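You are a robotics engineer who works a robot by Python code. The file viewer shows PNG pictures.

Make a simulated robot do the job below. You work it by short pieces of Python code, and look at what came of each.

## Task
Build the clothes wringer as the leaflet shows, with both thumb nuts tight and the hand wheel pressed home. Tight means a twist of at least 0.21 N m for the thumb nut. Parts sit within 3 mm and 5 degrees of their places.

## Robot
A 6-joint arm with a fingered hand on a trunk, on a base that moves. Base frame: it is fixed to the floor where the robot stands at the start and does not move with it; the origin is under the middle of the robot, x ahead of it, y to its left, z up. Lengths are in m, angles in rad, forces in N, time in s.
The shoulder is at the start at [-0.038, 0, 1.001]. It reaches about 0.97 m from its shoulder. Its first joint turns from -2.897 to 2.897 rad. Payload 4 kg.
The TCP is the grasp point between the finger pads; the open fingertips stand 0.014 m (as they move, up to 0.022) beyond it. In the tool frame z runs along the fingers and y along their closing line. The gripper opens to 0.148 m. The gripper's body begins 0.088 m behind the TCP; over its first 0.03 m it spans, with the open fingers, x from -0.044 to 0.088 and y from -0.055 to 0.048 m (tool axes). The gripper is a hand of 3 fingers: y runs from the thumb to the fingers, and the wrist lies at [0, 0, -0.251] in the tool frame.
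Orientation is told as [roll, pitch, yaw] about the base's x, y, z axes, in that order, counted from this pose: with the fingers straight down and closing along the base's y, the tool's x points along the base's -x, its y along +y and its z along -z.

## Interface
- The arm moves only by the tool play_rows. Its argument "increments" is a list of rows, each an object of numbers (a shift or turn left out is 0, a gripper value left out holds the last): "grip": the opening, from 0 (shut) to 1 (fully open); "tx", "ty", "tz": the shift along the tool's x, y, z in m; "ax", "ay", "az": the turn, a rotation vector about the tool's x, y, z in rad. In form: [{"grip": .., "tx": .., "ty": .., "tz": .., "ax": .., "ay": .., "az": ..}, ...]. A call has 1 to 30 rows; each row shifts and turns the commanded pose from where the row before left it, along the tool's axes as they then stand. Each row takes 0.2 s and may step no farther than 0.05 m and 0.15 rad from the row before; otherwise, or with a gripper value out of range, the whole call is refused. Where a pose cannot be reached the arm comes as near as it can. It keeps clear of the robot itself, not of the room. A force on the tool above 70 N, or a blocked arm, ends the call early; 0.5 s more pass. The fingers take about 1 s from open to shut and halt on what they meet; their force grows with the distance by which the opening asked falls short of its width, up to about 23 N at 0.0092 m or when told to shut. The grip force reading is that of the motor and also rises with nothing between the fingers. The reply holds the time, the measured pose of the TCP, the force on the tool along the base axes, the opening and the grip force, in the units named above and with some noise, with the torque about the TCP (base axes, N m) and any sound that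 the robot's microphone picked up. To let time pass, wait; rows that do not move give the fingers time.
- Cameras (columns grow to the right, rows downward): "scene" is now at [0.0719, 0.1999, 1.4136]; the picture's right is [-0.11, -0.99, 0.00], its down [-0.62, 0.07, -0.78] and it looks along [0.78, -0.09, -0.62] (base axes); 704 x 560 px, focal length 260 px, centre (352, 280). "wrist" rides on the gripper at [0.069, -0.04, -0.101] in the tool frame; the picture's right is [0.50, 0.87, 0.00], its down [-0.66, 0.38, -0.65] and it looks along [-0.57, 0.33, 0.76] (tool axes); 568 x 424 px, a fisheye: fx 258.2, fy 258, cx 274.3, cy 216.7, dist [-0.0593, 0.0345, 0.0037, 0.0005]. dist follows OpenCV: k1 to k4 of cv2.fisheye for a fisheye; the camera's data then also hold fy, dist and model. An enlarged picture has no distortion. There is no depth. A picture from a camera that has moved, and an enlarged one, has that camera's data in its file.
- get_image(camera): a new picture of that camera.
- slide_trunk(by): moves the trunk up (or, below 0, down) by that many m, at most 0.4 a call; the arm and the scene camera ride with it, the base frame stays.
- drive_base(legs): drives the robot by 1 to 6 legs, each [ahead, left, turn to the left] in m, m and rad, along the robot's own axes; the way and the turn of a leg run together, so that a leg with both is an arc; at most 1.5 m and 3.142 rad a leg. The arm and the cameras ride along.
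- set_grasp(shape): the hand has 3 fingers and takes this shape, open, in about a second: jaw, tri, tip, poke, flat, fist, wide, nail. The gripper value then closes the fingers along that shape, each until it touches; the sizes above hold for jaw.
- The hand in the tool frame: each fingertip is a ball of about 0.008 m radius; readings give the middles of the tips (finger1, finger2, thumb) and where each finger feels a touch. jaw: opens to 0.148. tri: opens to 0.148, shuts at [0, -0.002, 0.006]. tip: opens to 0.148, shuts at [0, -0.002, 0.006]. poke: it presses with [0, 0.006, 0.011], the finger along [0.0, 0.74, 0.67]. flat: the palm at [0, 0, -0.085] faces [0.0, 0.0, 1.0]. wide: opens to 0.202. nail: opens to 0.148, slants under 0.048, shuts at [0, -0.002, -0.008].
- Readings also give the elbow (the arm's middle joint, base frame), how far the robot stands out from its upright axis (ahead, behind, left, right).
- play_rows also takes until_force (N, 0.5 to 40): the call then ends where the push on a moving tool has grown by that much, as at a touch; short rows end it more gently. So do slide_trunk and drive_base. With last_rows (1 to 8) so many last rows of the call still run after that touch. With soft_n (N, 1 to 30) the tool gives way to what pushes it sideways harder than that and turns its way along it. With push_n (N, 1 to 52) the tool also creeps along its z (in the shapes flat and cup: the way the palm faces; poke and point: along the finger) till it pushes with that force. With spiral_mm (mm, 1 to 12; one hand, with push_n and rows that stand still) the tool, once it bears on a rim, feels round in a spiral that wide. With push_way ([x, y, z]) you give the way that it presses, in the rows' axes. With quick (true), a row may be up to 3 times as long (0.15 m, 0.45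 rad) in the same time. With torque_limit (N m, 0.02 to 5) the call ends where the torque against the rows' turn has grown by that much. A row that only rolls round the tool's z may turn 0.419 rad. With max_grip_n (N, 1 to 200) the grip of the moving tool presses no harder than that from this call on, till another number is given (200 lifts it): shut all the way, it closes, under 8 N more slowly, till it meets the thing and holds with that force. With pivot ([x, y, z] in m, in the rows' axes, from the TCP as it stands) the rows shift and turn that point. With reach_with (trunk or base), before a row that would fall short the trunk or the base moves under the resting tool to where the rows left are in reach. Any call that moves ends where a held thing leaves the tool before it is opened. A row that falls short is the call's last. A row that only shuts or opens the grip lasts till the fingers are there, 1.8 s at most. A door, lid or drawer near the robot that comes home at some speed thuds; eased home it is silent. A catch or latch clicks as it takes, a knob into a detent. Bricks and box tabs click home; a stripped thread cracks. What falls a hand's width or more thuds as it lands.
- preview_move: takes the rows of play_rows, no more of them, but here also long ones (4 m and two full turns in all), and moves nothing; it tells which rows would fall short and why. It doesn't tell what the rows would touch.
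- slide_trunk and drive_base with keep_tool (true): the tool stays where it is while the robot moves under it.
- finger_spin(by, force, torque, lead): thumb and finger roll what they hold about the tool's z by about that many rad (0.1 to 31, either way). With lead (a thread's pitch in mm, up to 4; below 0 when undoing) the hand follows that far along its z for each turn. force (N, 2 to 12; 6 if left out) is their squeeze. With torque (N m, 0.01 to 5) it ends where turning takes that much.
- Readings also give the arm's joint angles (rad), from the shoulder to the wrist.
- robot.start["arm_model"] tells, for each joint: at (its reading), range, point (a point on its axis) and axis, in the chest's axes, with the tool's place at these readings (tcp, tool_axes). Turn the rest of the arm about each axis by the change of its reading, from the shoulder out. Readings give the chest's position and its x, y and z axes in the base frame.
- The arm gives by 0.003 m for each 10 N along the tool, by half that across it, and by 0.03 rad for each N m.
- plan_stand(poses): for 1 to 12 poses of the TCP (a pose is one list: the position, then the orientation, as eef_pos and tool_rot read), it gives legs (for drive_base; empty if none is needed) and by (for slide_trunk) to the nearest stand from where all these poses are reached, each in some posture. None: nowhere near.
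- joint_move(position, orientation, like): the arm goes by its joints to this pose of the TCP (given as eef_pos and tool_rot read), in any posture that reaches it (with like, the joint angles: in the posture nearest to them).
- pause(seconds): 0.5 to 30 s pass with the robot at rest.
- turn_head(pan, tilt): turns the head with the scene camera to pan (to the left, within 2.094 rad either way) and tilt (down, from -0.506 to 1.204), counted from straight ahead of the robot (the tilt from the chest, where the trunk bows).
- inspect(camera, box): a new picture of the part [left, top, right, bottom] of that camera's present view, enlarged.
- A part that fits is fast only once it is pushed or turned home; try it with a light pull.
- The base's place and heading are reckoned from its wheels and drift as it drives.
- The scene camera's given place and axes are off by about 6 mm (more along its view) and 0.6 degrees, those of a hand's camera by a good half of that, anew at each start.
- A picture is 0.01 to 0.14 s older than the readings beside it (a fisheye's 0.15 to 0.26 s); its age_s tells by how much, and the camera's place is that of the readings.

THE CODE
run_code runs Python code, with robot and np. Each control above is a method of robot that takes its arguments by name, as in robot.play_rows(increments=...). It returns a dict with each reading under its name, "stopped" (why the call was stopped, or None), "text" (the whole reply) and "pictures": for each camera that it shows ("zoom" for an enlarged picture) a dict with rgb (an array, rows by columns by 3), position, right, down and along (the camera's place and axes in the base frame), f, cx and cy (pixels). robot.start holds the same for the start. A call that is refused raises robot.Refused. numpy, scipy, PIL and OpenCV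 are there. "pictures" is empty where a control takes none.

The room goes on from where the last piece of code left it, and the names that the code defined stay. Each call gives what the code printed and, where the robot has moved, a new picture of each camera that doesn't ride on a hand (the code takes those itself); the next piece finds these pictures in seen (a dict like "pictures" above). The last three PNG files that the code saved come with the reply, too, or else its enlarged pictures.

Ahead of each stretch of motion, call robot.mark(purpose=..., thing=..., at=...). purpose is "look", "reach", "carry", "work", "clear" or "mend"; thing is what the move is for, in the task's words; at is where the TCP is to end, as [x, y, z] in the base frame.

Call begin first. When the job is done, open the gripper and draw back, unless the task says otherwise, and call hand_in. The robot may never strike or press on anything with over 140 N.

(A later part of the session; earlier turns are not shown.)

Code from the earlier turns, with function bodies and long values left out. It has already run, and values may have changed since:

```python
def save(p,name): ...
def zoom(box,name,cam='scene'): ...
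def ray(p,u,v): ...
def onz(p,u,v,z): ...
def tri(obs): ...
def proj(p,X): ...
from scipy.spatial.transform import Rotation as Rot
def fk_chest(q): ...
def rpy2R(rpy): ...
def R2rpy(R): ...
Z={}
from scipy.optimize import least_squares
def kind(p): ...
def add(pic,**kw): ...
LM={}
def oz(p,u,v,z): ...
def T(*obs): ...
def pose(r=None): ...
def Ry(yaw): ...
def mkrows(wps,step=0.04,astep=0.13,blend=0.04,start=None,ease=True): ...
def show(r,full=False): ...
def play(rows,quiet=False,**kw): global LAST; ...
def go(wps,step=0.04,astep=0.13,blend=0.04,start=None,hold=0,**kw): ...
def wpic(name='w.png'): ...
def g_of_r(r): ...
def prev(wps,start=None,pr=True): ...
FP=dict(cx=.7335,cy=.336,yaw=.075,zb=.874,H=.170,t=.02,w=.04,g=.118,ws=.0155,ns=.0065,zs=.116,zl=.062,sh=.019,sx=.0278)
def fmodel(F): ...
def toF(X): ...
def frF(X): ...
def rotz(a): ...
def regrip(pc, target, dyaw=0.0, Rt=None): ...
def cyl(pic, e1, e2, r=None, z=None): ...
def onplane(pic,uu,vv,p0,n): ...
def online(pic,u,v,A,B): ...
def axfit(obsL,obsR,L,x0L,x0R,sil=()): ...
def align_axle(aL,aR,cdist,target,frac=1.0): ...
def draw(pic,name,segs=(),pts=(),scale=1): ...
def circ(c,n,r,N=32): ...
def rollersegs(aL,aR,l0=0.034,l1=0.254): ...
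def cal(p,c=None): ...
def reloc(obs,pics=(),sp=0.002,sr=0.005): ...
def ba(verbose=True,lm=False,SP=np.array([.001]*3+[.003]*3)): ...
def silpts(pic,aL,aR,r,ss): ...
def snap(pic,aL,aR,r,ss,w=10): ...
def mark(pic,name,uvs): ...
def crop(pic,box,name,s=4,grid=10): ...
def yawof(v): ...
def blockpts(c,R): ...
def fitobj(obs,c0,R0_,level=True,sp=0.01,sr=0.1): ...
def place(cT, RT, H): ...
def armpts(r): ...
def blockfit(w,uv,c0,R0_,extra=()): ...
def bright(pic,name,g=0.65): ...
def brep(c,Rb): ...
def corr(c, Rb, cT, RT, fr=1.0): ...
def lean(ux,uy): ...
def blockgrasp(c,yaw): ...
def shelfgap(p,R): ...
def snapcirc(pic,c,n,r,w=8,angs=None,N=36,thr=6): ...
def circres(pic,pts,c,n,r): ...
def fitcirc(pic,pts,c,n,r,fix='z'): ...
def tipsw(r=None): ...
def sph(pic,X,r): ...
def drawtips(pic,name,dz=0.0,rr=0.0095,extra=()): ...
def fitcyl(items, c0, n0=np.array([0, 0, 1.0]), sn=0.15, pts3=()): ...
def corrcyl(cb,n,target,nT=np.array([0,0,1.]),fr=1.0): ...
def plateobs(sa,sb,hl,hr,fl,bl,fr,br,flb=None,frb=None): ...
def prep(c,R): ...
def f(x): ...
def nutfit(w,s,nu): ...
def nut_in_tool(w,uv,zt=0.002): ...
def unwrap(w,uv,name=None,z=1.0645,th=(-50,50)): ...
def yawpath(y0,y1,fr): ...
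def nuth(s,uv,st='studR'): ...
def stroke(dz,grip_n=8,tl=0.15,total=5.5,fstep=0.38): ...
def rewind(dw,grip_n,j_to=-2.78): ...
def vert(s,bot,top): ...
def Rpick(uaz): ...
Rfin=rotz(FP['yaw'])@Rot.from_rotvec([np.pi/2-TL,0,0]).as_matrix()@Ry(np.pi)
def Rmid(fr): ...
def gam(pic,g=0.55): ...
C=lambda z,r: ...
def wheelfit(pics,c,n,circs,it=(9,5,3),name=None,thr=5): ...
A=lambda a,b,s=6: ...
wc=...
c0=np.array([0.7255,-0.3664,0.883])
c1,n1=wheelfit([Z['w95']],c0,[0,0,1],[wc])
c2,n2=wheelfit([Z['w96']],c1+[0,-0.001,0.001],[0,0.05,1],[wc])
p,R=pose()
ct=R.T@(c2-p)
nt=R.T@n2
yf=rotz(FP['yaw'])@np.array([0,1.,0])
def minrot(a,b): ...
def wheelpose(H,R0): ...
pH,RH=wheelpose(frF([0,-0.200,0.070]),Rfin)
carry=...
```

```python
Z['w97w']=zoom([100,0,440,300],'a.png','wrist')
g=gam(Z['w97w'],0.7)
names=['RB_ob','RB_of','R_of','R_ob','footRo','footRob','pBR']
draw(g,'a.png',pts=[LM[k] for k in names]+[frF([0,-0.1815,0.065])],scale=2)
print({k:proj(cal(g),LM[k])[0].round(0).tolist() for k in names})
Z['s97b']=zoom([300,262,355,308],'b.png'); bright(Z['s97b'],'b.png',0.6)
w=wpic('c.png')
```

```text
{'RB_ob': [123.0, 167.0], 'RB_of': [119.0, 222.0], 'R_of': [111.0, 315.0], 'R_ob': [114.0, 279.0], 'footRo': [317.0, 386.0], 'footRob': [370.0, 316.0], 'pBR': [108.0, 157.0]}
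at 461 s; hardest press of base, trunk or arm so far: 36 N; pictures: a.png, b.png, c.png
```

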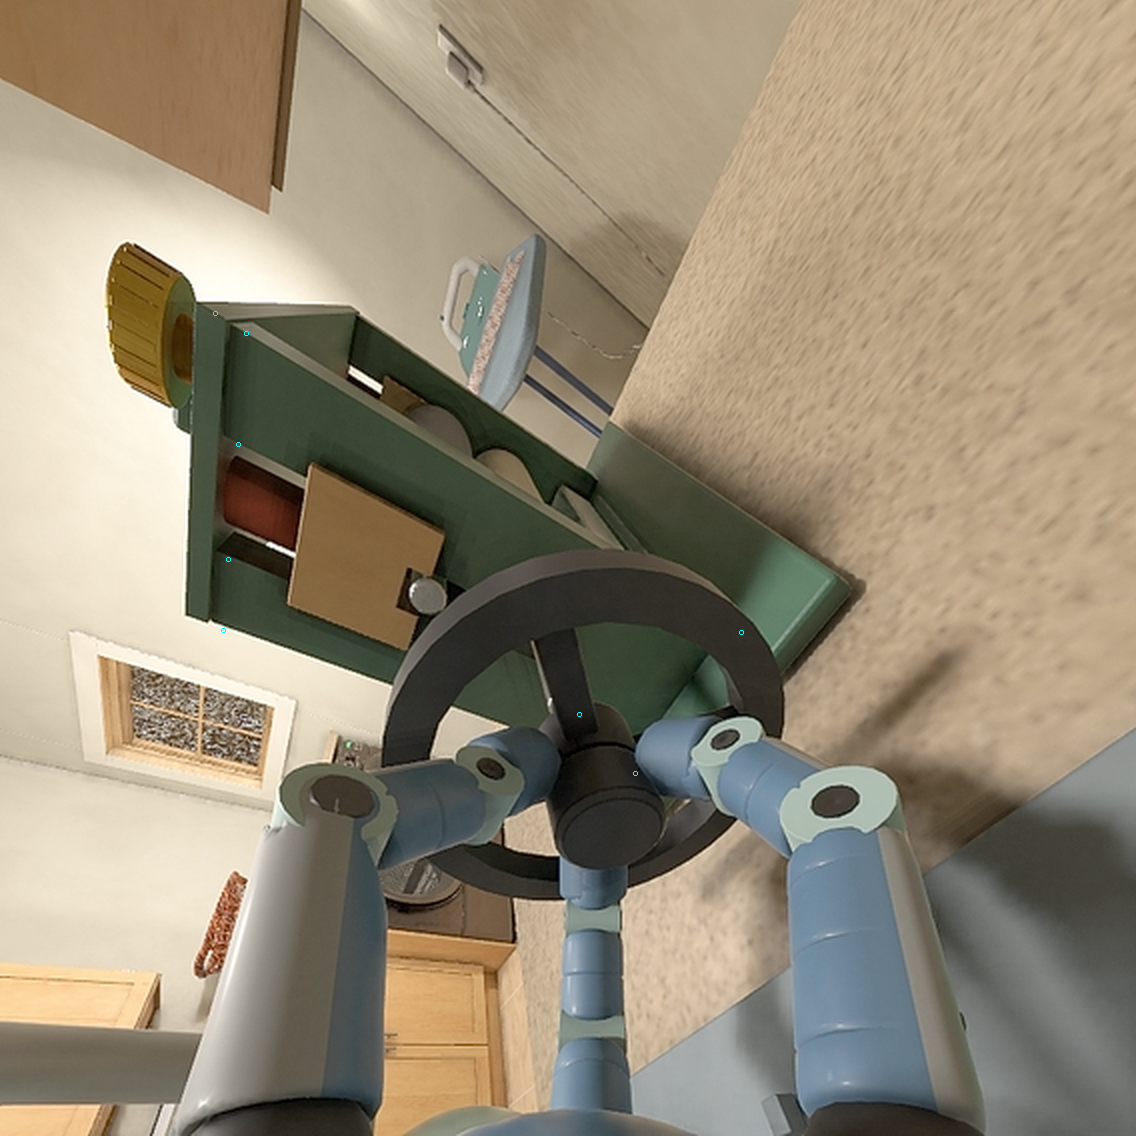

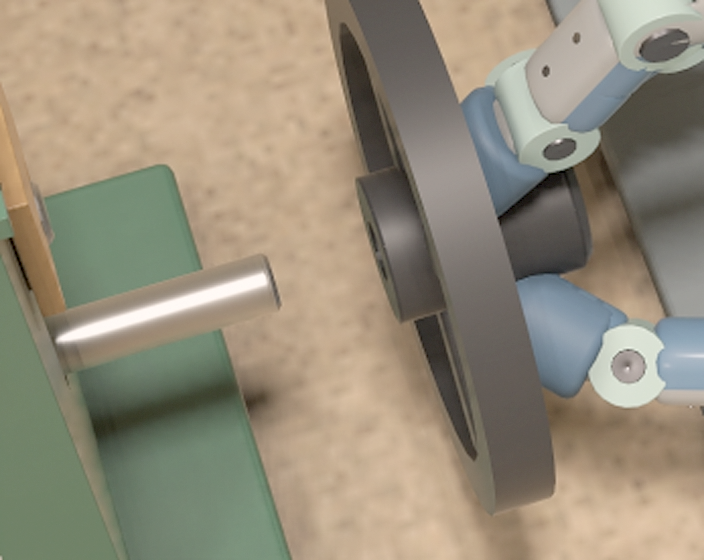

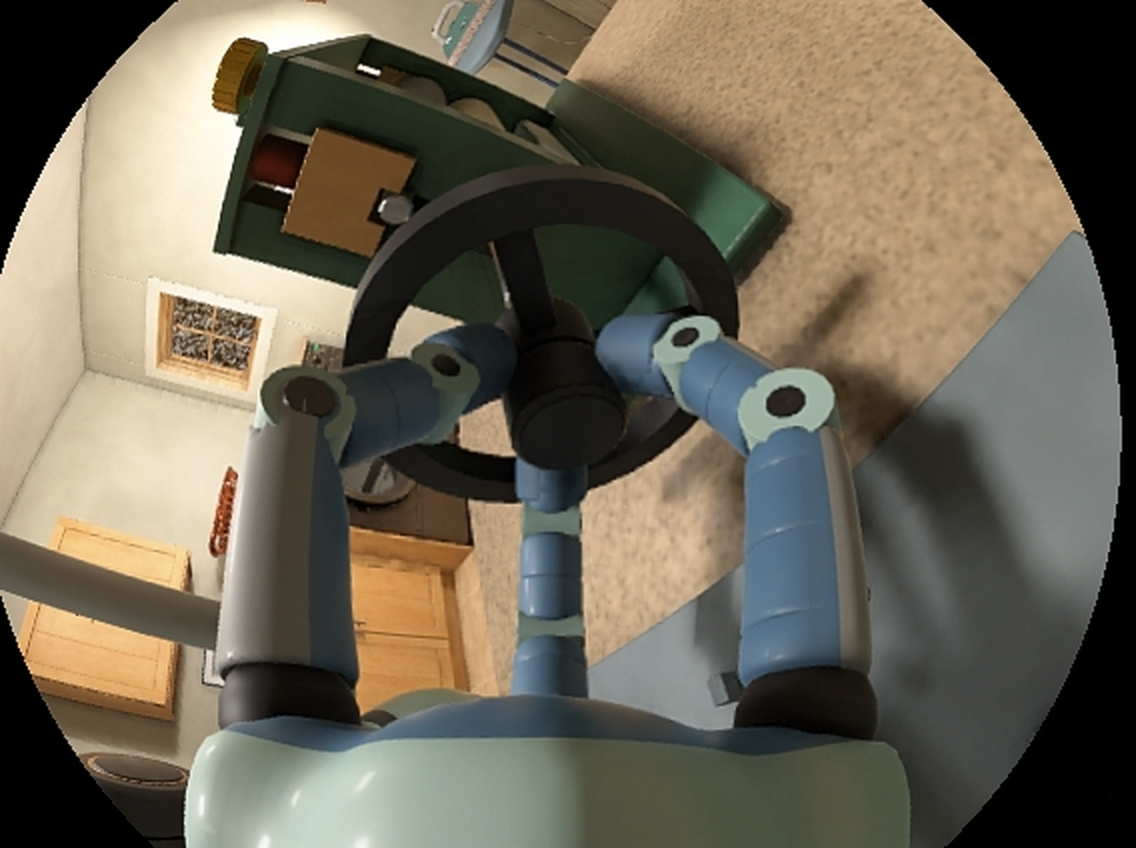

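```python
Z['w97a']=zoom([95,10,235,150],'a.png','wrist'); bright(Z['w97a'],'a.png',0.55)
Z['w97b']=zoom([260,30,410,180],'b.png','wrist'); bright(Z['w97b'],'b.png',0.55)
Z['w97c']=zoom([215,85,305,175],'c.png','wrist'); bright(Z['w97c'],'c.png',0.5)
for k in ('w97a','w97b'):
    print({n:proj(cal(Z[k]),LM[n])[0].round(0).tolist() for n in ['RB_ob','RB_of','R_of','R_ob','RB_ib','LB_ib','LB_ob','footLib','footRob','pBR']})
```

```text
{'RB_ob': [275.0, 189.0], 'RB_of': [266.0, 302.0], 'R_of': [251.0, 493.0], 'R_ob': [257.0, 420.0], 'RB_ib': [295.0, 186.0], 'LB_ib': [395.0, 173.0], 'LB_ob': [398.0, 172.0], 'footLib': [642.0, 342.0], 'footRob': [782.0, 495.0], 'pBR': [243.0, 168.0]}
{'RB_ob': [-373.0, 16.0], 'RB_of': [-385.0, 159.0], 'R_of': [-403.0, 396.0], 'R_ob': [-396.0, 305.0], 'RB_ib': [-348.0, 13.0], 'LB_ib': [-224.0, -3.0], 'LB_ob': [-219.0, -4.0], 'footLib': [85.0, 208.0], 'footRob': [260.0, 399.0], 'pBR': [-413.0, -9.0]}
at 461 s; hardest press of base, trunk or arm so far: 36 N; pictures: a.png, b.png, c.png
```

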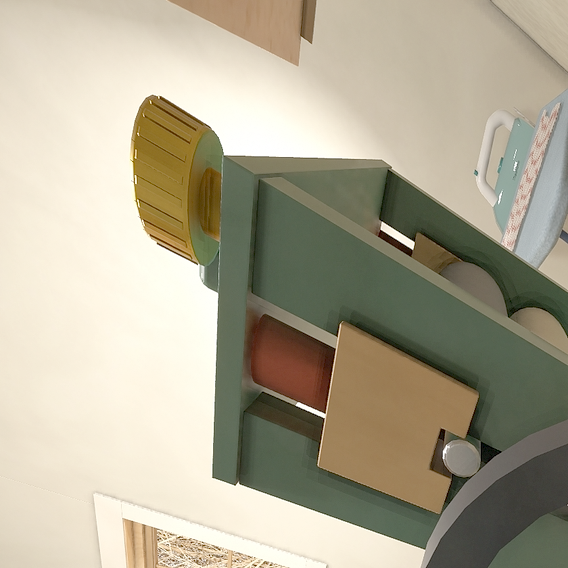

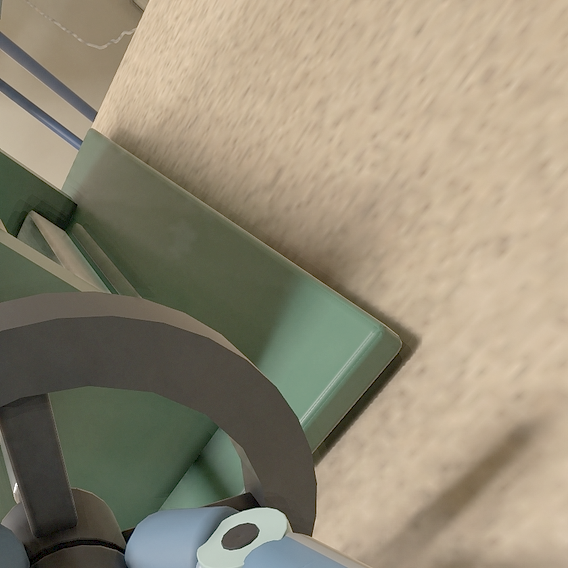

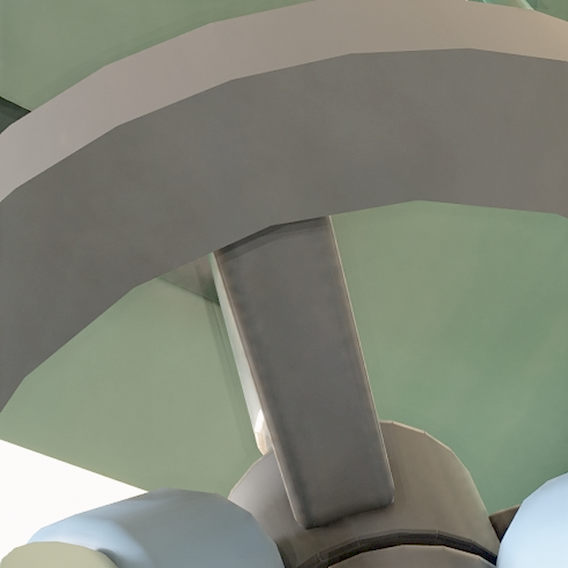

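```python
wa,wb,wc_,w=Z['w97a'],Z['w97b'],Z['w97c'],Z['w97']
D=reloc([('RB_ob',wa,260,178),('R_of',wa,238,484),('RB_ib',wa,280,177),('LB_ib',wa,387,168),('pBR',wa,224,155),('R_ob',wa,244,411),('footLib',wb,77,204)],[wc_,w,Z['w97w']],sp=0.004,sr=0.01)
s=Z['s97']; sb=Z['s97b']
print({n:proj(cal(s),LM[n])[0].round(1).tolist() for n in ['footRi','footRo','R_of','R_if']})
reloc([('footRi',s,220,486),('footRo',s,267,473),('R_of',s,181,264),('R_if',s,122,279)],[sb])
p,R=pose()
c0=p+R@ct; n0=R@nt
wcs=[(0,0.0563,A(-75,85)+A(130,160)+A(195,225)),(0,0.0451,A(-60,60)),(-0.012,0.0563,A(-50,50)),(0.0035,0.015,A(-50,50,10))]
c3,n3=wheelfit([w],c0+D[:3],n0,[wcs],it=(14,9,5,3))
print('wrist only: hub end',toF(c3-0.0164*n3).round(4),'n',(rotz(-FP['yaw'])@n3).round(4))
c4,n4=wheelfit([w,s],c3,n3,[wcs,[(-0.012,0.0563,A(-170,170,8)),(0,0.0563,A(-85,85,8))]],it=(5,3))
print('both: hub end',toF(c4-0.0164*n4).round(4),'n',(rotz(-FP['yaw'])@n4).round(4))
ax=[frF([0,y,0.0648]) for y in (-0.1385,-0.1815)]
draw(gam(sb),'b.png',segs=[circ(a,yf,0.006) for a in ax]+[circ(c4+n4*h,n4,rr,64) for h,rr in ((0,0.0563),(-0.012,0.0563),(-0.0164,0.015),(-0.0164,0.0062))])
draw(gam(wc_),'c.png',segs=[circ(a,yf,0.006) for a in ax]+[circ(c4+n4*h,n4,rr,64) for h,rr in ((0,0.0563),(-0.012,0.0563),(-0.0164,0.015))])
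```

```text
reloc [ 3.5  2.7 -0.2  0.3  3.2  0.5] [-1.6 -0.7  0.3  0.4  0.  -1.2 -0.1  0.2  1.9  1.3 -0.9  0.   0.2 -0. ]
{'footRi': [219.9, 486.6], 'footRo': [267.6, 471.7], 'R_of': [186.6, 262.3], 'R_if': [124.1, 280.5]}
reloc [ 2.5  0.4  0.2  0.3 -3.   2.9] [-0.9  0.9 -0.3 -1.1  2.3 -1.6 -1.2  1.8]
wheel c [0.7566 0.1272 0.9387] n [ 0.1247 -0.9897  0.0709] in tool c [ 0.0062 -0.0027  0.0201] n [ 0.066  0.16  -0.985] tilt deg 9.9 res 1.17 33
wrist only: hub end [ 0.0039 -0.1953  0.0678] n [ 0.0546 -0.996   0.0709]
wheel c [0.7564 0.1275 0.9385] n [ 0.1321 -0.9892  0.0636] in tool c [ 0.006  -0.0026  0.0204] n [ 0.073  0.167 -0.983] tilt deg 10.5 res 2.31 76
both: hub end [ 0.0036 -0.1949  0.0678] n [ 0.062  -0.996   0.0636]
at 461 s; hardest press of base, trunk or arm so far: 36 N; pictures: a.png, b.png, c.png
```

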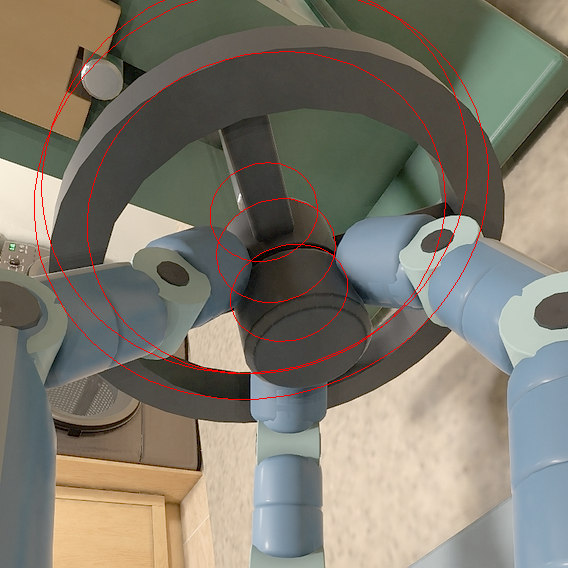

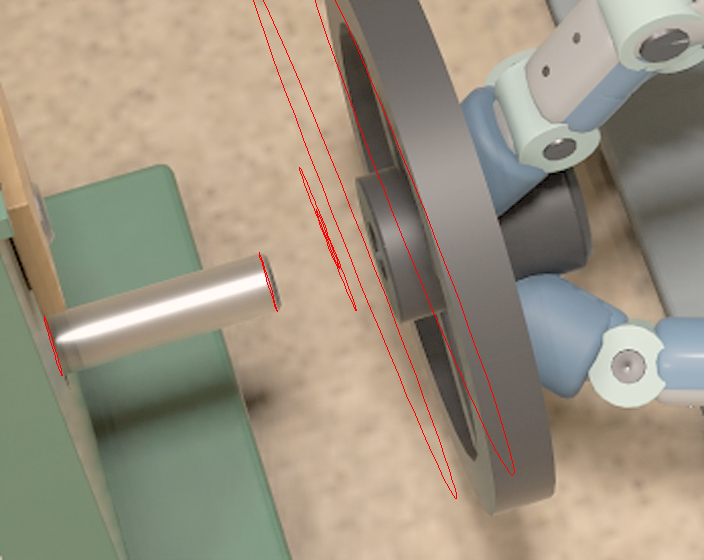

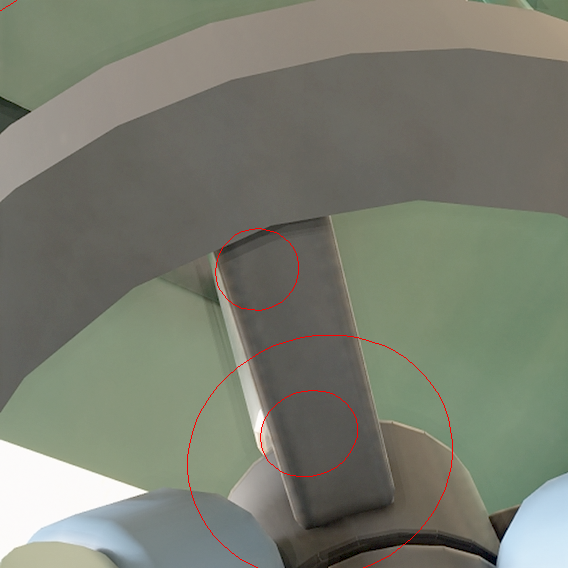

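```python
def cam2(pic):
    q=cal(pic); return np.array(q['position']),np.array([q['right'],q['down'],q['along']]).T
def wheel_rel(w,it=(9,5,3)):
    p,R=pose(); w0={k:v for k,v in w.items() if k!='D'}
    c,n=wheelfit([w0],p+R@ct,R@nt,[wcs],it=it)
    o0,C0=cam2(w0); o1,C1=cam2(w); M=C1@C0.T
    return c,n,o1+M@(c-o0),M@n
reloc([('footRi',s,220,486),('footRo',s,267,473)],[sb])
cr,nr,c3,n3=wheel_rel(w,(12,9,5,3))
print('wrist only: hub end',toF(c3-0.0164*n3).round(4),'n',(rotz(-FP['yaw'])@n3).round(4))
c4,n4=wheelfit([w,s],c3,n3,[wcs,[(-0.012,0.0563,A(-170,170,8)),(0,0.0563,A(-85,85,8))]],it=(5,3))
print('both: hub end',toF(c4-0.0164*n4).round(4),'n',(rotz(-FP['yaw'])@n4).round(4))
draw(gam(sb),'b.png',segs=[circ(a,yf,0.006) for a in ax]+[circ(c4+n4*h,n4,rr,64) for h,rr in ((0,0.0563),(-0.012,0.0563),(-0.0164,0.015),(-0.0164,0.0062))])
draw(gam(wc_),'c.png',segs=[circ(a,yf,0.006) for a in ax]+[circ(c4+n4*h,n4,rr,64) for h,rr in ((0,0.0563),(-0.012,0.0563),(-0.0164,0.015))])
```

```text
reloc [ 0.1 -0.1 -0.2  0.3 -0.  -1. ] [-0.3  0.9  0.3 -0.9]
wheel c [0.752  0.121  0.9372] n [ 0.0752 -0.9971 -0.0075] in tool c [0.0013 0.0001 0.0146] n [ 0.016  0.237 -0.971] tilt deg 13.7 res 0.41 83
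wrist only: hub end [ 1.000e-04 -2.039e-01  6.380e-02] n [ 0.0035 -1.     -0.0053]
wheel c [0.7529 0.1175 0.9336] n [ 0.0782 -0.9969 -0.0045] in tool c [0.0019 0.0044 0.012 ] n [ 0.019  0.234 -0.972] tilt deg 13.6 res 0.74 148
both: hub end [ 0.0003 -0.2046  0.064 ] n [ 0.0077 -1.     -0.0045]
at 461 s; hardest press of base, trunk or arm so far: 36 N; pictures: a.png, b.png, c.png
```

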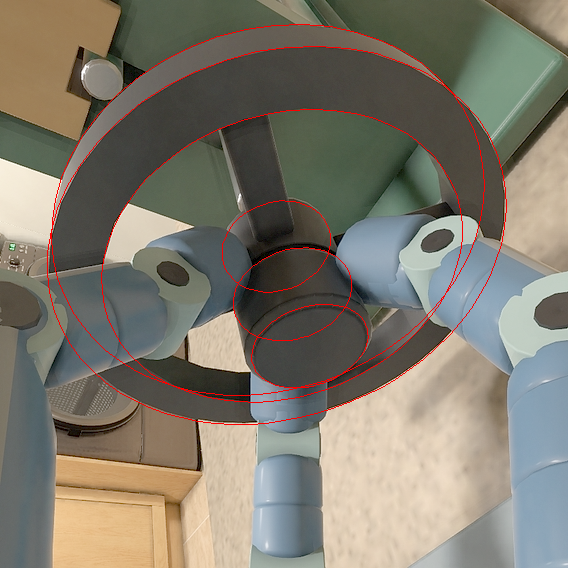

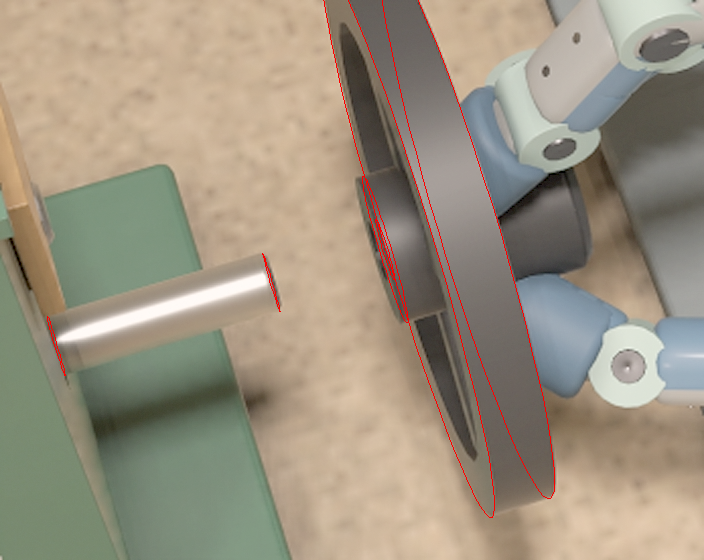

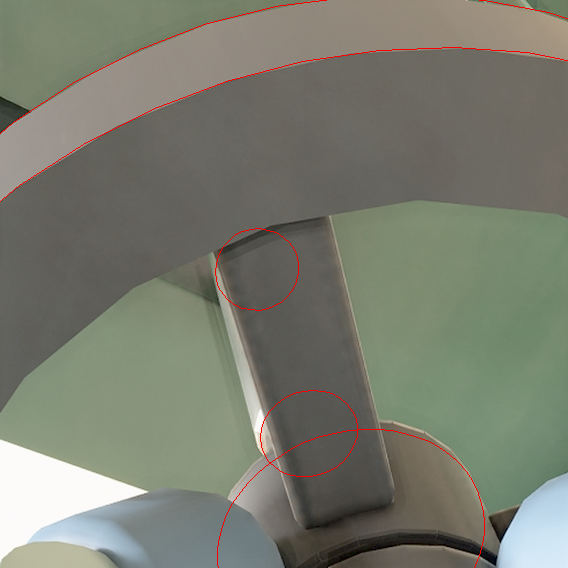

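```python
p,R=pose(); ct=R.T@(cr-p); nt=R.T@nr
Rf=rotz(FP['yaw'])
d=Rf@np.array([-0.0006,0.018,0.0015])
r=go([(p+d,R)],step=0.007,blend=0,hold=3)
Z['w98']=zoom([164,85,384,305],'a.png','wrist')
Z['w98a']=zoom([95,10,235,150],'a.png','wrist'); bright(Z['w98a'],'a.png',0.55)
Z['w98c']=zoom([215,85,305,175],'c.png','wrist'); bright(Z['w98c'],'c.png',0.5)
Z['s98']=zoom([280,240,370,330],'b.png')
Z['s98b']=zoom([300,262,355,308],'b.png'); bright(Z['s98b'],'b.png',0.6)
```

```text
t 462.7 pos [0.749, 0.126, 0.9423] rot [-1.339, 0.001, -3.082] F [0.3, -0.9, -0.6] M [-0.03, 0.0, 0.04] open 0.0266 gf 20.3  
    mean force: [0.17, 0.07, -0.94]
    fingertips: [[0.0187, 0.0123, 0.0064], [-0.0163, 0.0108, 0.0048], [-0.0004, -0.0177, 0.0043]]
    touch: [[0.0136, 0.0101, 0.0046], [-0.0108, 0.0081, 0.0049], [0.0012, -0.014, 0.0045]]
    joint angles: [0.197, 0.653, 0.0, 2.121, 1.276, 1.428, 0.202]
    joints allow a turn about the tool's z of: [2.793, -3.142]
    hardest press of base, trunk or arm so far: 36 N
    stops so far: 1
   err mm [-0.7  1.4  0.2] rot mrad [0. 0. 0.]
at 463 s; hardest press of base, trunk or arm so far: 36 N; pictures: scene, a.png, c.png, b.png
```

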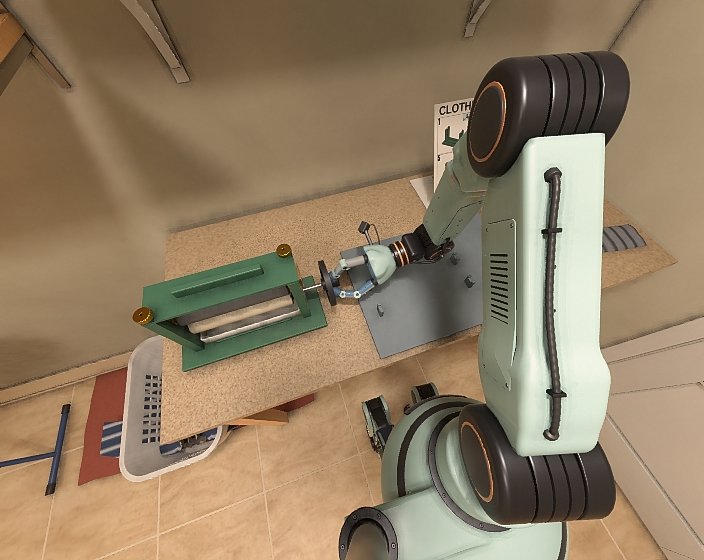

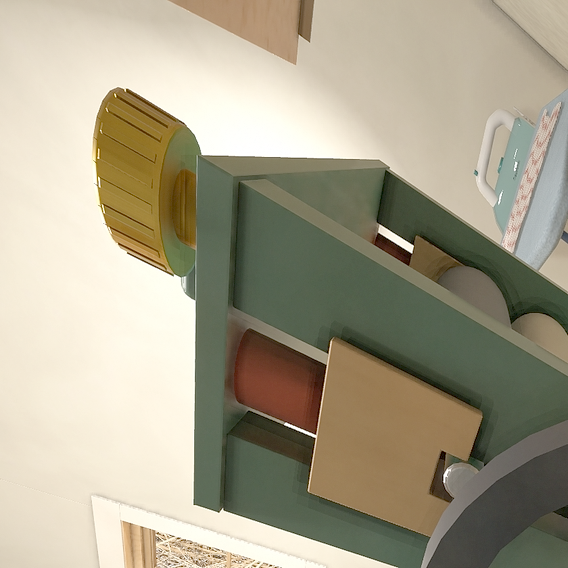

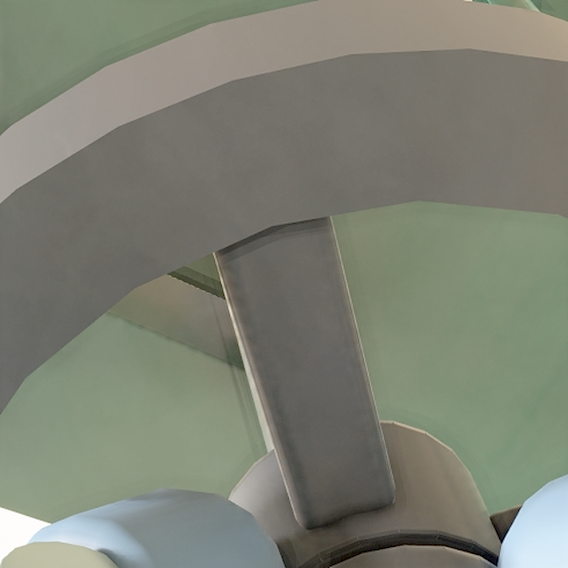

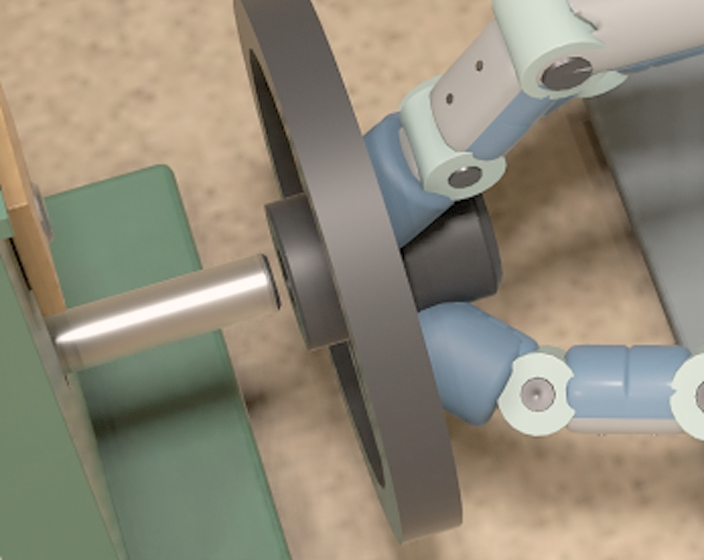

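```python
wa,wc_,w,s,sb=Z['w98a'],Z['w98c'],Z['w98'],Z['s98'],Z['s98b']; s['D']=sb['D']=Z['s97']['D']
D=reloc([('RB_ob',wa,240,180),('R_of',wa,222,510),('RB_ib',wa,265,179),('LB_ib',wa,386,168),('pBR',wa,199,154),('R_ob',wa,227,433)],[wc_,w],sp=0.004,sr=0.006)
cr,nr,c3,n3=wheel_rel(w,(6,4,3))
print('wrist only: hub end',toF(c3-0.0174*n3).round(4),'n',(rotz(-FP['yaw'])@n3).round(4))
c4,n4=wheelfit([w,s],c3,n3,[wcs,[(-0.012,0.0563,A(-170,170,8)),(0,0.0563,A(-85,85,8))]],it=(5,3))
print('both: hub end',toF(c4-0.0174*n4).round(4),'n',(rotz(-FP['yaw'])@n4).round(4))
ax=[frF([-0.0004,y,0.0655]) for y in (-0.1385,-0.1815)]
draw(gam(sb),'b.png',segs=[circ(a,yf,0.006) for a in ax]+[circ(c4+n4*h,n4,rr,64) for h,rr in ((0,0.0563),(-0.012,0.0563),(-0.0174,0.015),(-0.0174,0.0062))])
draw(gam(wc_),'c.png',segs=[circ(a,yf,0.006) for a in ax]+[circ(c4+n4*h,n4,rr,64) for h,rr in ((0,0.0563),(-0.012,0.0563),(-0.0174,0.015))])
```

```text
reloc [ 4.2  2.7  0.  -0.6  2.3 -2.1] [-1.5 -0.8  0.5  0.5 -0.3 -1.7  0.1  0.3  2.   1.7 -0.8  0.2]
wheel c [0.7503 0.1398 0.9385] n [ 0.0746 -0.9972 -0.008 ] in tool c [0.0022 0.0005 0.0142] n [ 0.015  0.238 -0.971] tilt deg 13.8 res 0.43 83
wrist only: hub end [-0.0003 -0.1841  0.0646] n [ 0.005  -1.     -0.0074]
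wheel c [0.7511 0.1367 0.9342] n [ 0.0634 -0.9979 -0.0087] in tool c [0.0027 0.0055 0.0121] n [ 0.004  0.238 -0.971] tilt deg 13.8 res 1.28 144
both: hub end [ 1.000e-04 -1.843e-01  6.470e-02] n [-0.0072 -0.9999 -0.0087]
at 463 s; hardest press of base, trunk or arm so far: 36 N; pictures: a.png, b.png, c.png
```

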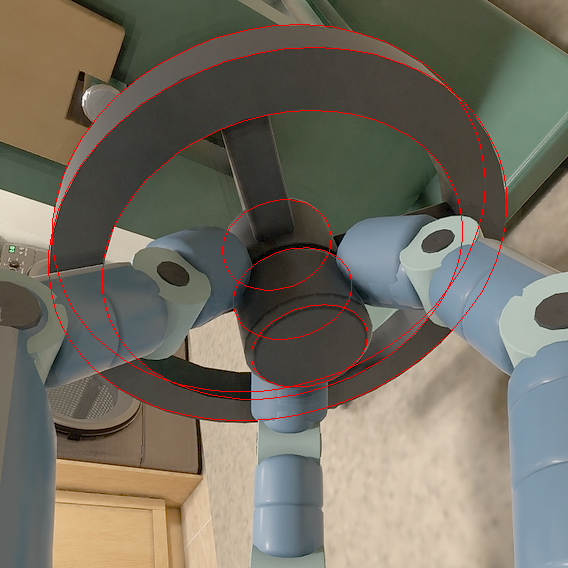

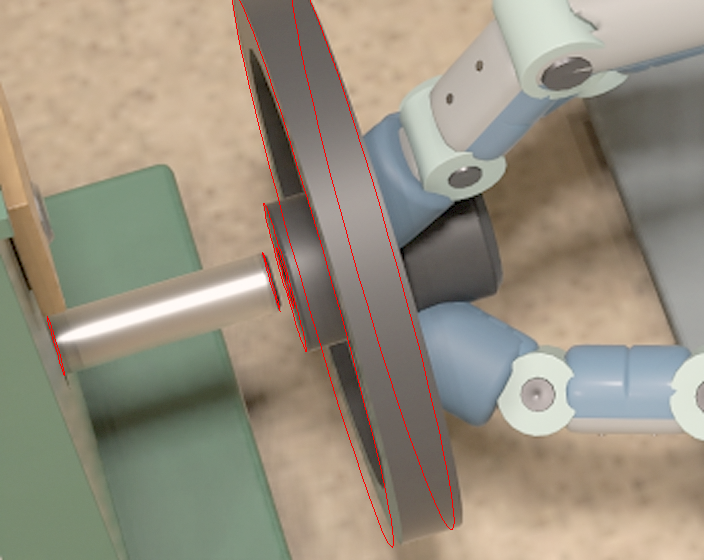

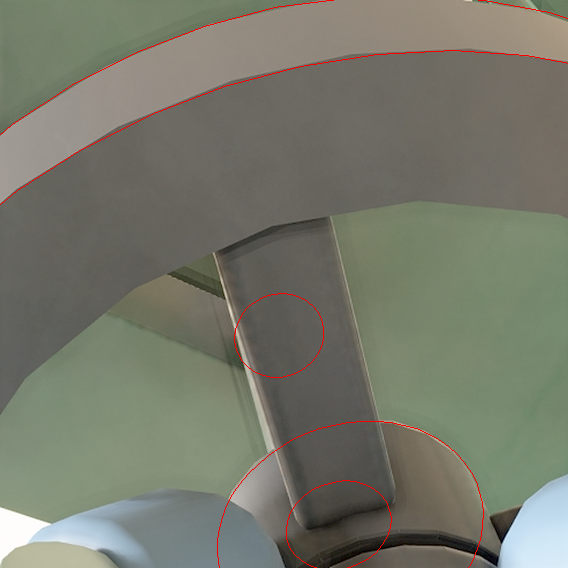

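```python
robot.mark(purpose='work',thing='hand wheel',at=[0.7473,0.150,0.9427])
p,R=pose()
r=go([(p+Rf@np.array([0,0.002,0.0004]),R),(p+Rf@np.array([0,0.016,0.0004]),R)],step=0.002,blend=0,hold=2,until_force=6)
Z['s99']=zoom([280,240,370,330],'a.png'); bright(Z['s99'],'a.png',0.6)
Z['s99f']=zoom([125,235,335,375],'b.png')
```

```text
t 465.4 pos [0.7496, 0.1425, 0.9425] rot [-1.339, 0.001, -3.08] F [-2.2, -2.1, 0.0] M [0.02, -0.02, 0.05] open 0.0264 gf 19.6  
    mean force: [-1.55, -1.78, 0.23]
    fingertips: [[0.0187, 0.0123, 0.0064], [-0.0163, 0.0108, 0.0048], [-0.0004, -0.0177, 0.0043]]
    touch: [[0.0138, 0.0096, 0.0053], [-0.0128, 0.0082, 0.0052], [0.0014, -0.0132, 0.0052]]
    joint angles: [0.159, 0.648, 0.0, 2.131, 1.309, 1.414, 0.201]
    joints allow a turn about the tool's z of: [2.793, -3.142]
    hardest press of base, trunk or arm so far: 36 N
    stops so far: 1
   err mm [ 1.7  0.5 -0.2] rot mrad [ 0. -0.  2.]
at 465 s; hardest press of base, trunk or arm so far: 36 N; pictures: scene, a.png, b.png
```

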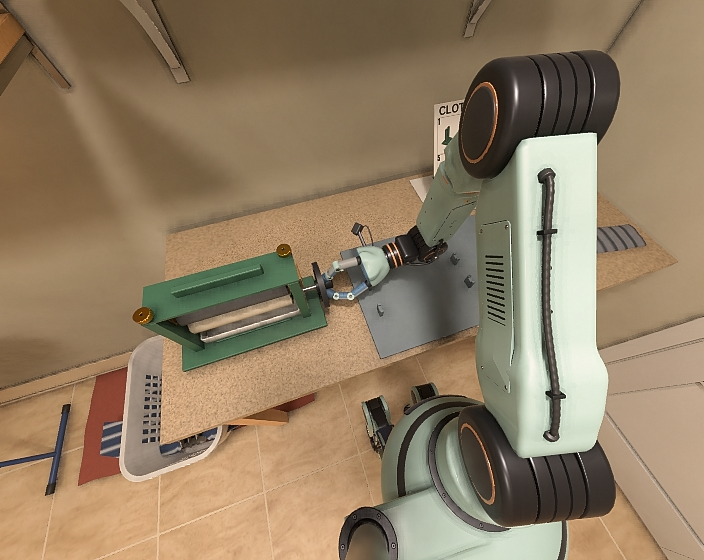

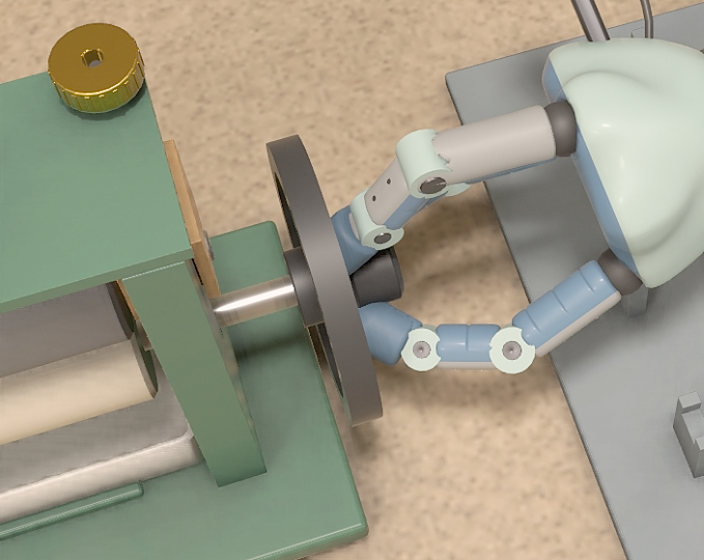

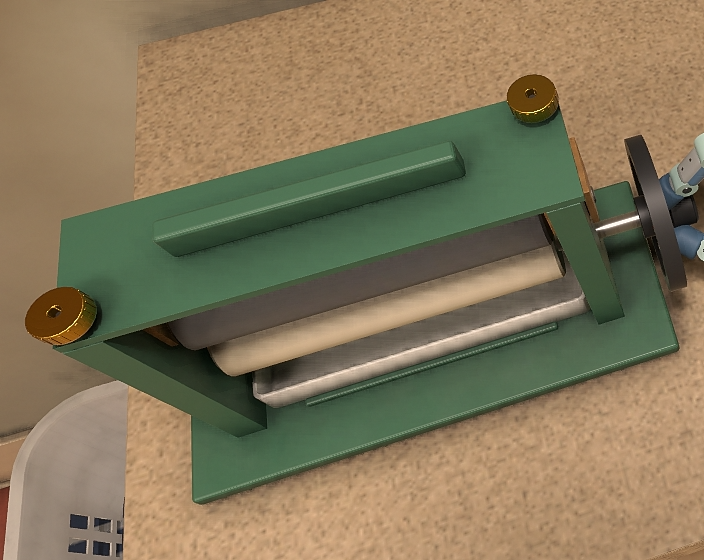

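```python
p,R=pose()
r=go([(p+Rf@np.array([-0.0007,0.002,0]),R),(p+Rf@np.array([-0.0007,0.014,0]),R)],step=0.0015,blend=0,hold=2,until_force=10)
Z['s100']=zoom([280,240,370,330],'a.png'); bright(Z['s100'],'a.png',0.6)
Z['s100f']=zoom([125,235,335,375],'b.png')
```

```text
t 467.7 pos [0.7481, 0.1484, 0.9434] rot [-1.339, 0.001, -3.08] F [-0.5, -3.9, 0.4] M [0.0, 0.0, 0.03] open 0.0264 gf 20.4 STOP stopped in row 9: the force on the tool changed by as much as was asked; the commanded pose now lies on the row's line, as far along as the tool got
    fingertips: [[0.0182, 0.0115, 0.0045], [-0.0163, 0.0108, 0.0048], [-0.0002, -0.0181, 0.005]]
    touch: [[0.0139, 0.0115, 0.0045], [-0.011, 0.0092, 0.0054], [0.0003, -0.0135, 0.0046]]
    joint angles: [0.145, 0.644, 0.0, 2.138, 1.323, 1.407, 0.199]
    joints allow a turn about the tool's z of: [2.793, -3.142]
    heard: snap
    hardest press of base, trunk or arm so far: 36 N
    stops so far: 1
    stopped in row 9: the force on the tool changed by as much as was asked; the commanded pose now lies on the row's line, as far along as the tool got
   err mm [ 0.2 -8.   0.9] rot mrad [0. 0. 0.]
at 468 s; hardest press of base, trunk or arm so far: 36 N; pictures: scene, a.png, b.png
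```

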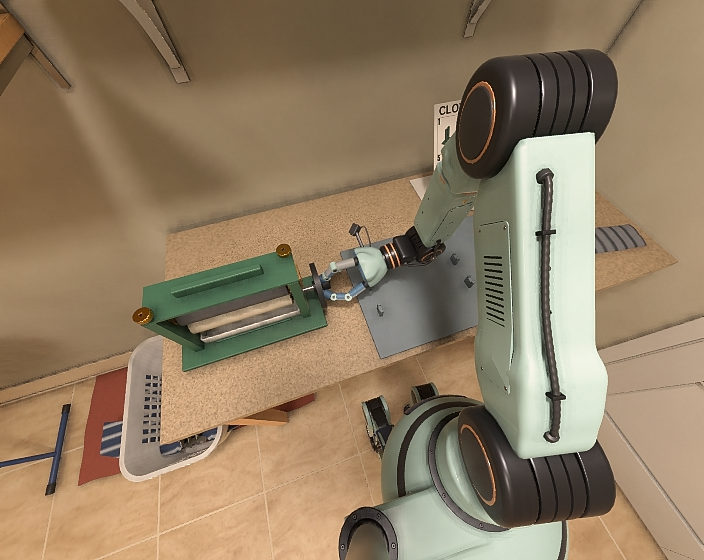

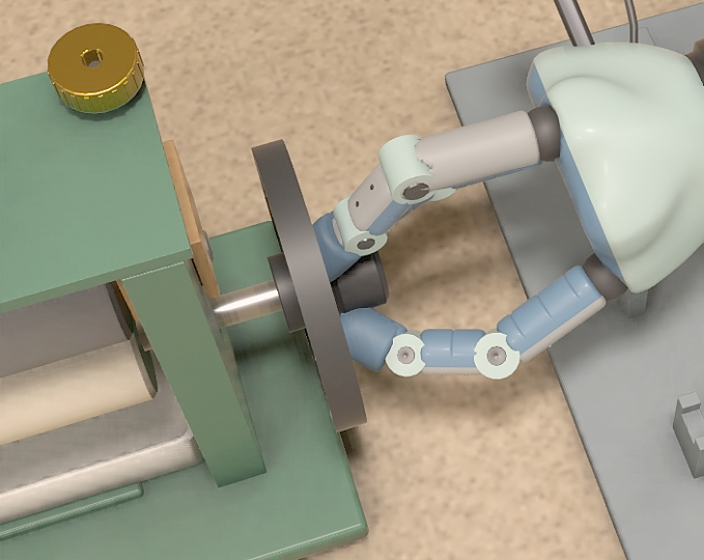

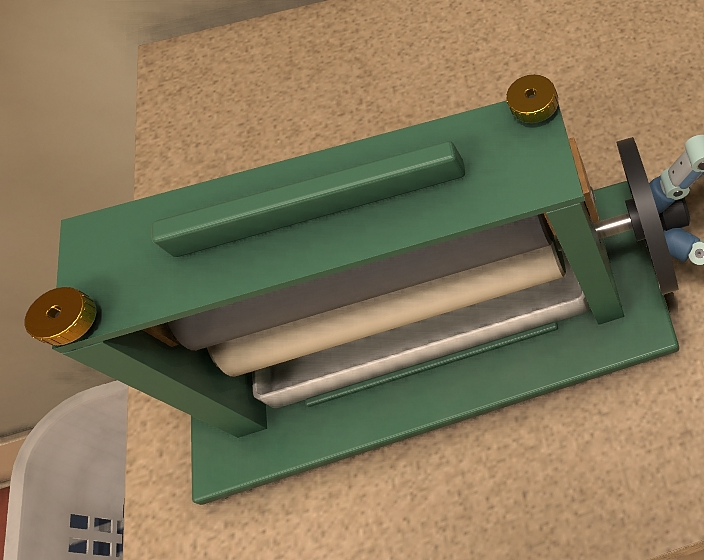

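```python
p,R=pose()
r=go([(p+Rf@np.array([0,-0.006,0]),R)],step=0.001,blend=0,hold=1,until_force=9)
Z['s101']=zoom([280,240,370,330],'a.png'); bright(Z['s101'],'a.png',0.6)
Z['s101b']=zoom([300,262,355,308],'b.png'); bright(Z['s101b'],'b.png',0.6)
```

```text
t 469.6 pos [0.7483, 0.1431, 0.9425] rot [-1.341, 0.003, -3.082] F [1.3, 0.7, 2.1] M [0.07, 0.02, 0.01] open 0.0264 gf 19.8  
    fingertips: [[0.0182, 0.0115, 0.0045], [-0.0163, 0.0108, 0.0048], [-0.0002, -0.0181, 0.005]]
    touch: [[0.0141, 0.01, 0.0044], [-0.0112, 0.0093, 0.0049], [0.0012, -0.0132, 0.0053]]
    joint angles: [0.159, 0.649, 0.0, 2.136, 1.312, 1.412, 0.195]
    joints allow a turn about the tool's z of: [2.793, -3.142]
    heard: pop
    hardest press of base, trunk or arm so far: 36 N
    stops so far: 1
   err mm [-0.2  0.7 -0.9] rot mrad [ 2.1 -1.9 -2. ]
at 470 s; hardest press of base, trunk or arm so far: 36 N; pictures: scene, a.png, b.png
```

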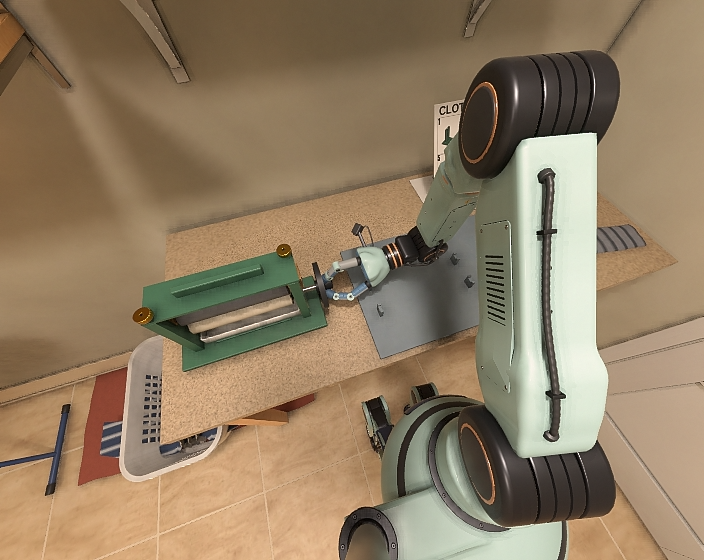

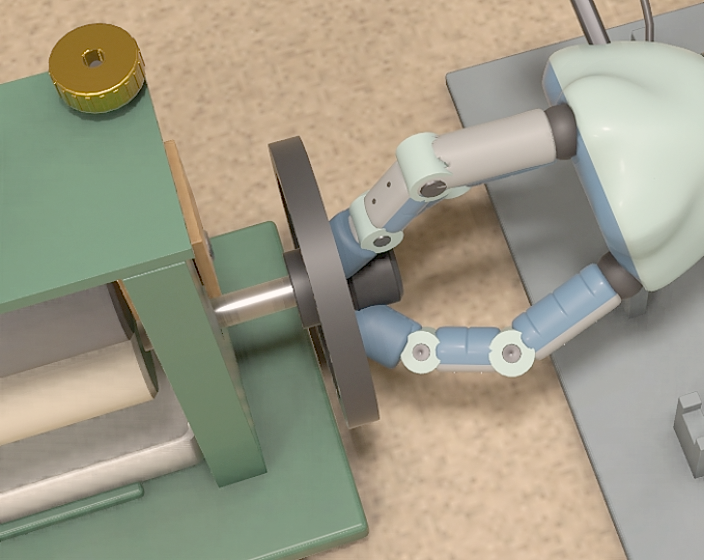

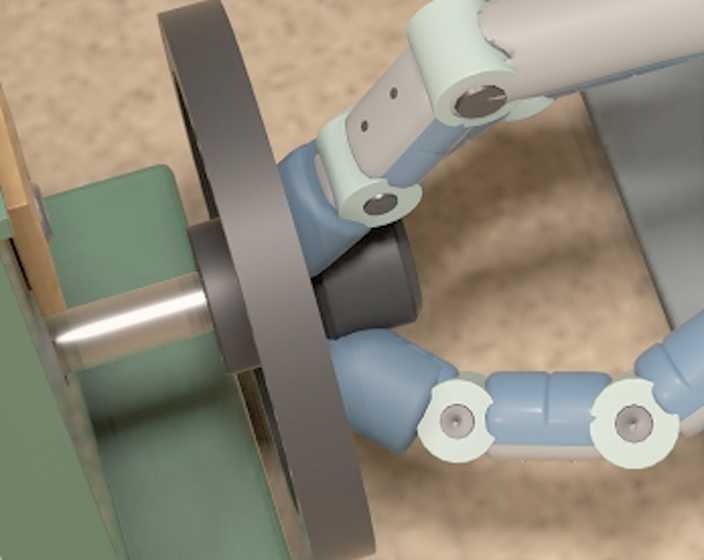

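```python
robot.mark(purpose='mend',thing='hand wheel',at=[0.7478,0.151,0.9425])
p,R=pose()
r=go([(p+Rf@np.array([0,0.002,-0.0004]),R),(p+Rf@np.array([0,0.014,-0.0004]),R)],step=0.001,blend=0,hold=2,until_force=18)
Z['s102']=zoom([280,240,370,330],'a.png'); bright(Z['s102'],'a.png',0.6)
Z['s102b']=zoom([300,262,355,308],'b.png'); bright(Z['s102b'],'b.png',0.6)
Z['s102f']=zoom([125,235,335,375],'c.png')
```

```text
t 473.6 pos [0.7475, 0.1507, 0.9435] rot [-1.337, 0.002, -3.078] F [0.8, -12.5, 1.4] M [-0.09, 0.02, 0.05] open 0.0279 gf 19.8  
    mean force: [-0.68, -11.67, 0.06]
    fingertips: [[0.0178, 0.0125, 0.0055], [-0.0163, 0.0108, 0.0048], [0.0002, -0.0185, 0.0036]]
    touch: [[0.0138, 0.011, 0.0051], [-0.0121, 0.0086, 0.0064], [0.0012, -0.0124, 0.0052]]
    joint angles: [0.136, 0.642, 0.0, 2.142, 1.332, 1.401, 0.197]
    joints allow a turn about the tool's z of: [2.793, -3.142]
    heard: snap
    hardest press of base, trunk or arm so far: 36 N
    stops so far: 1
   err mm [ 0.2 -6.4  1.4] rot mrad [-4.1  0.8  4. ]
at 474 s; hardest press of base, trunk or arm so far: 36 N; pictures: scene, a.png, b.png, c.png
```

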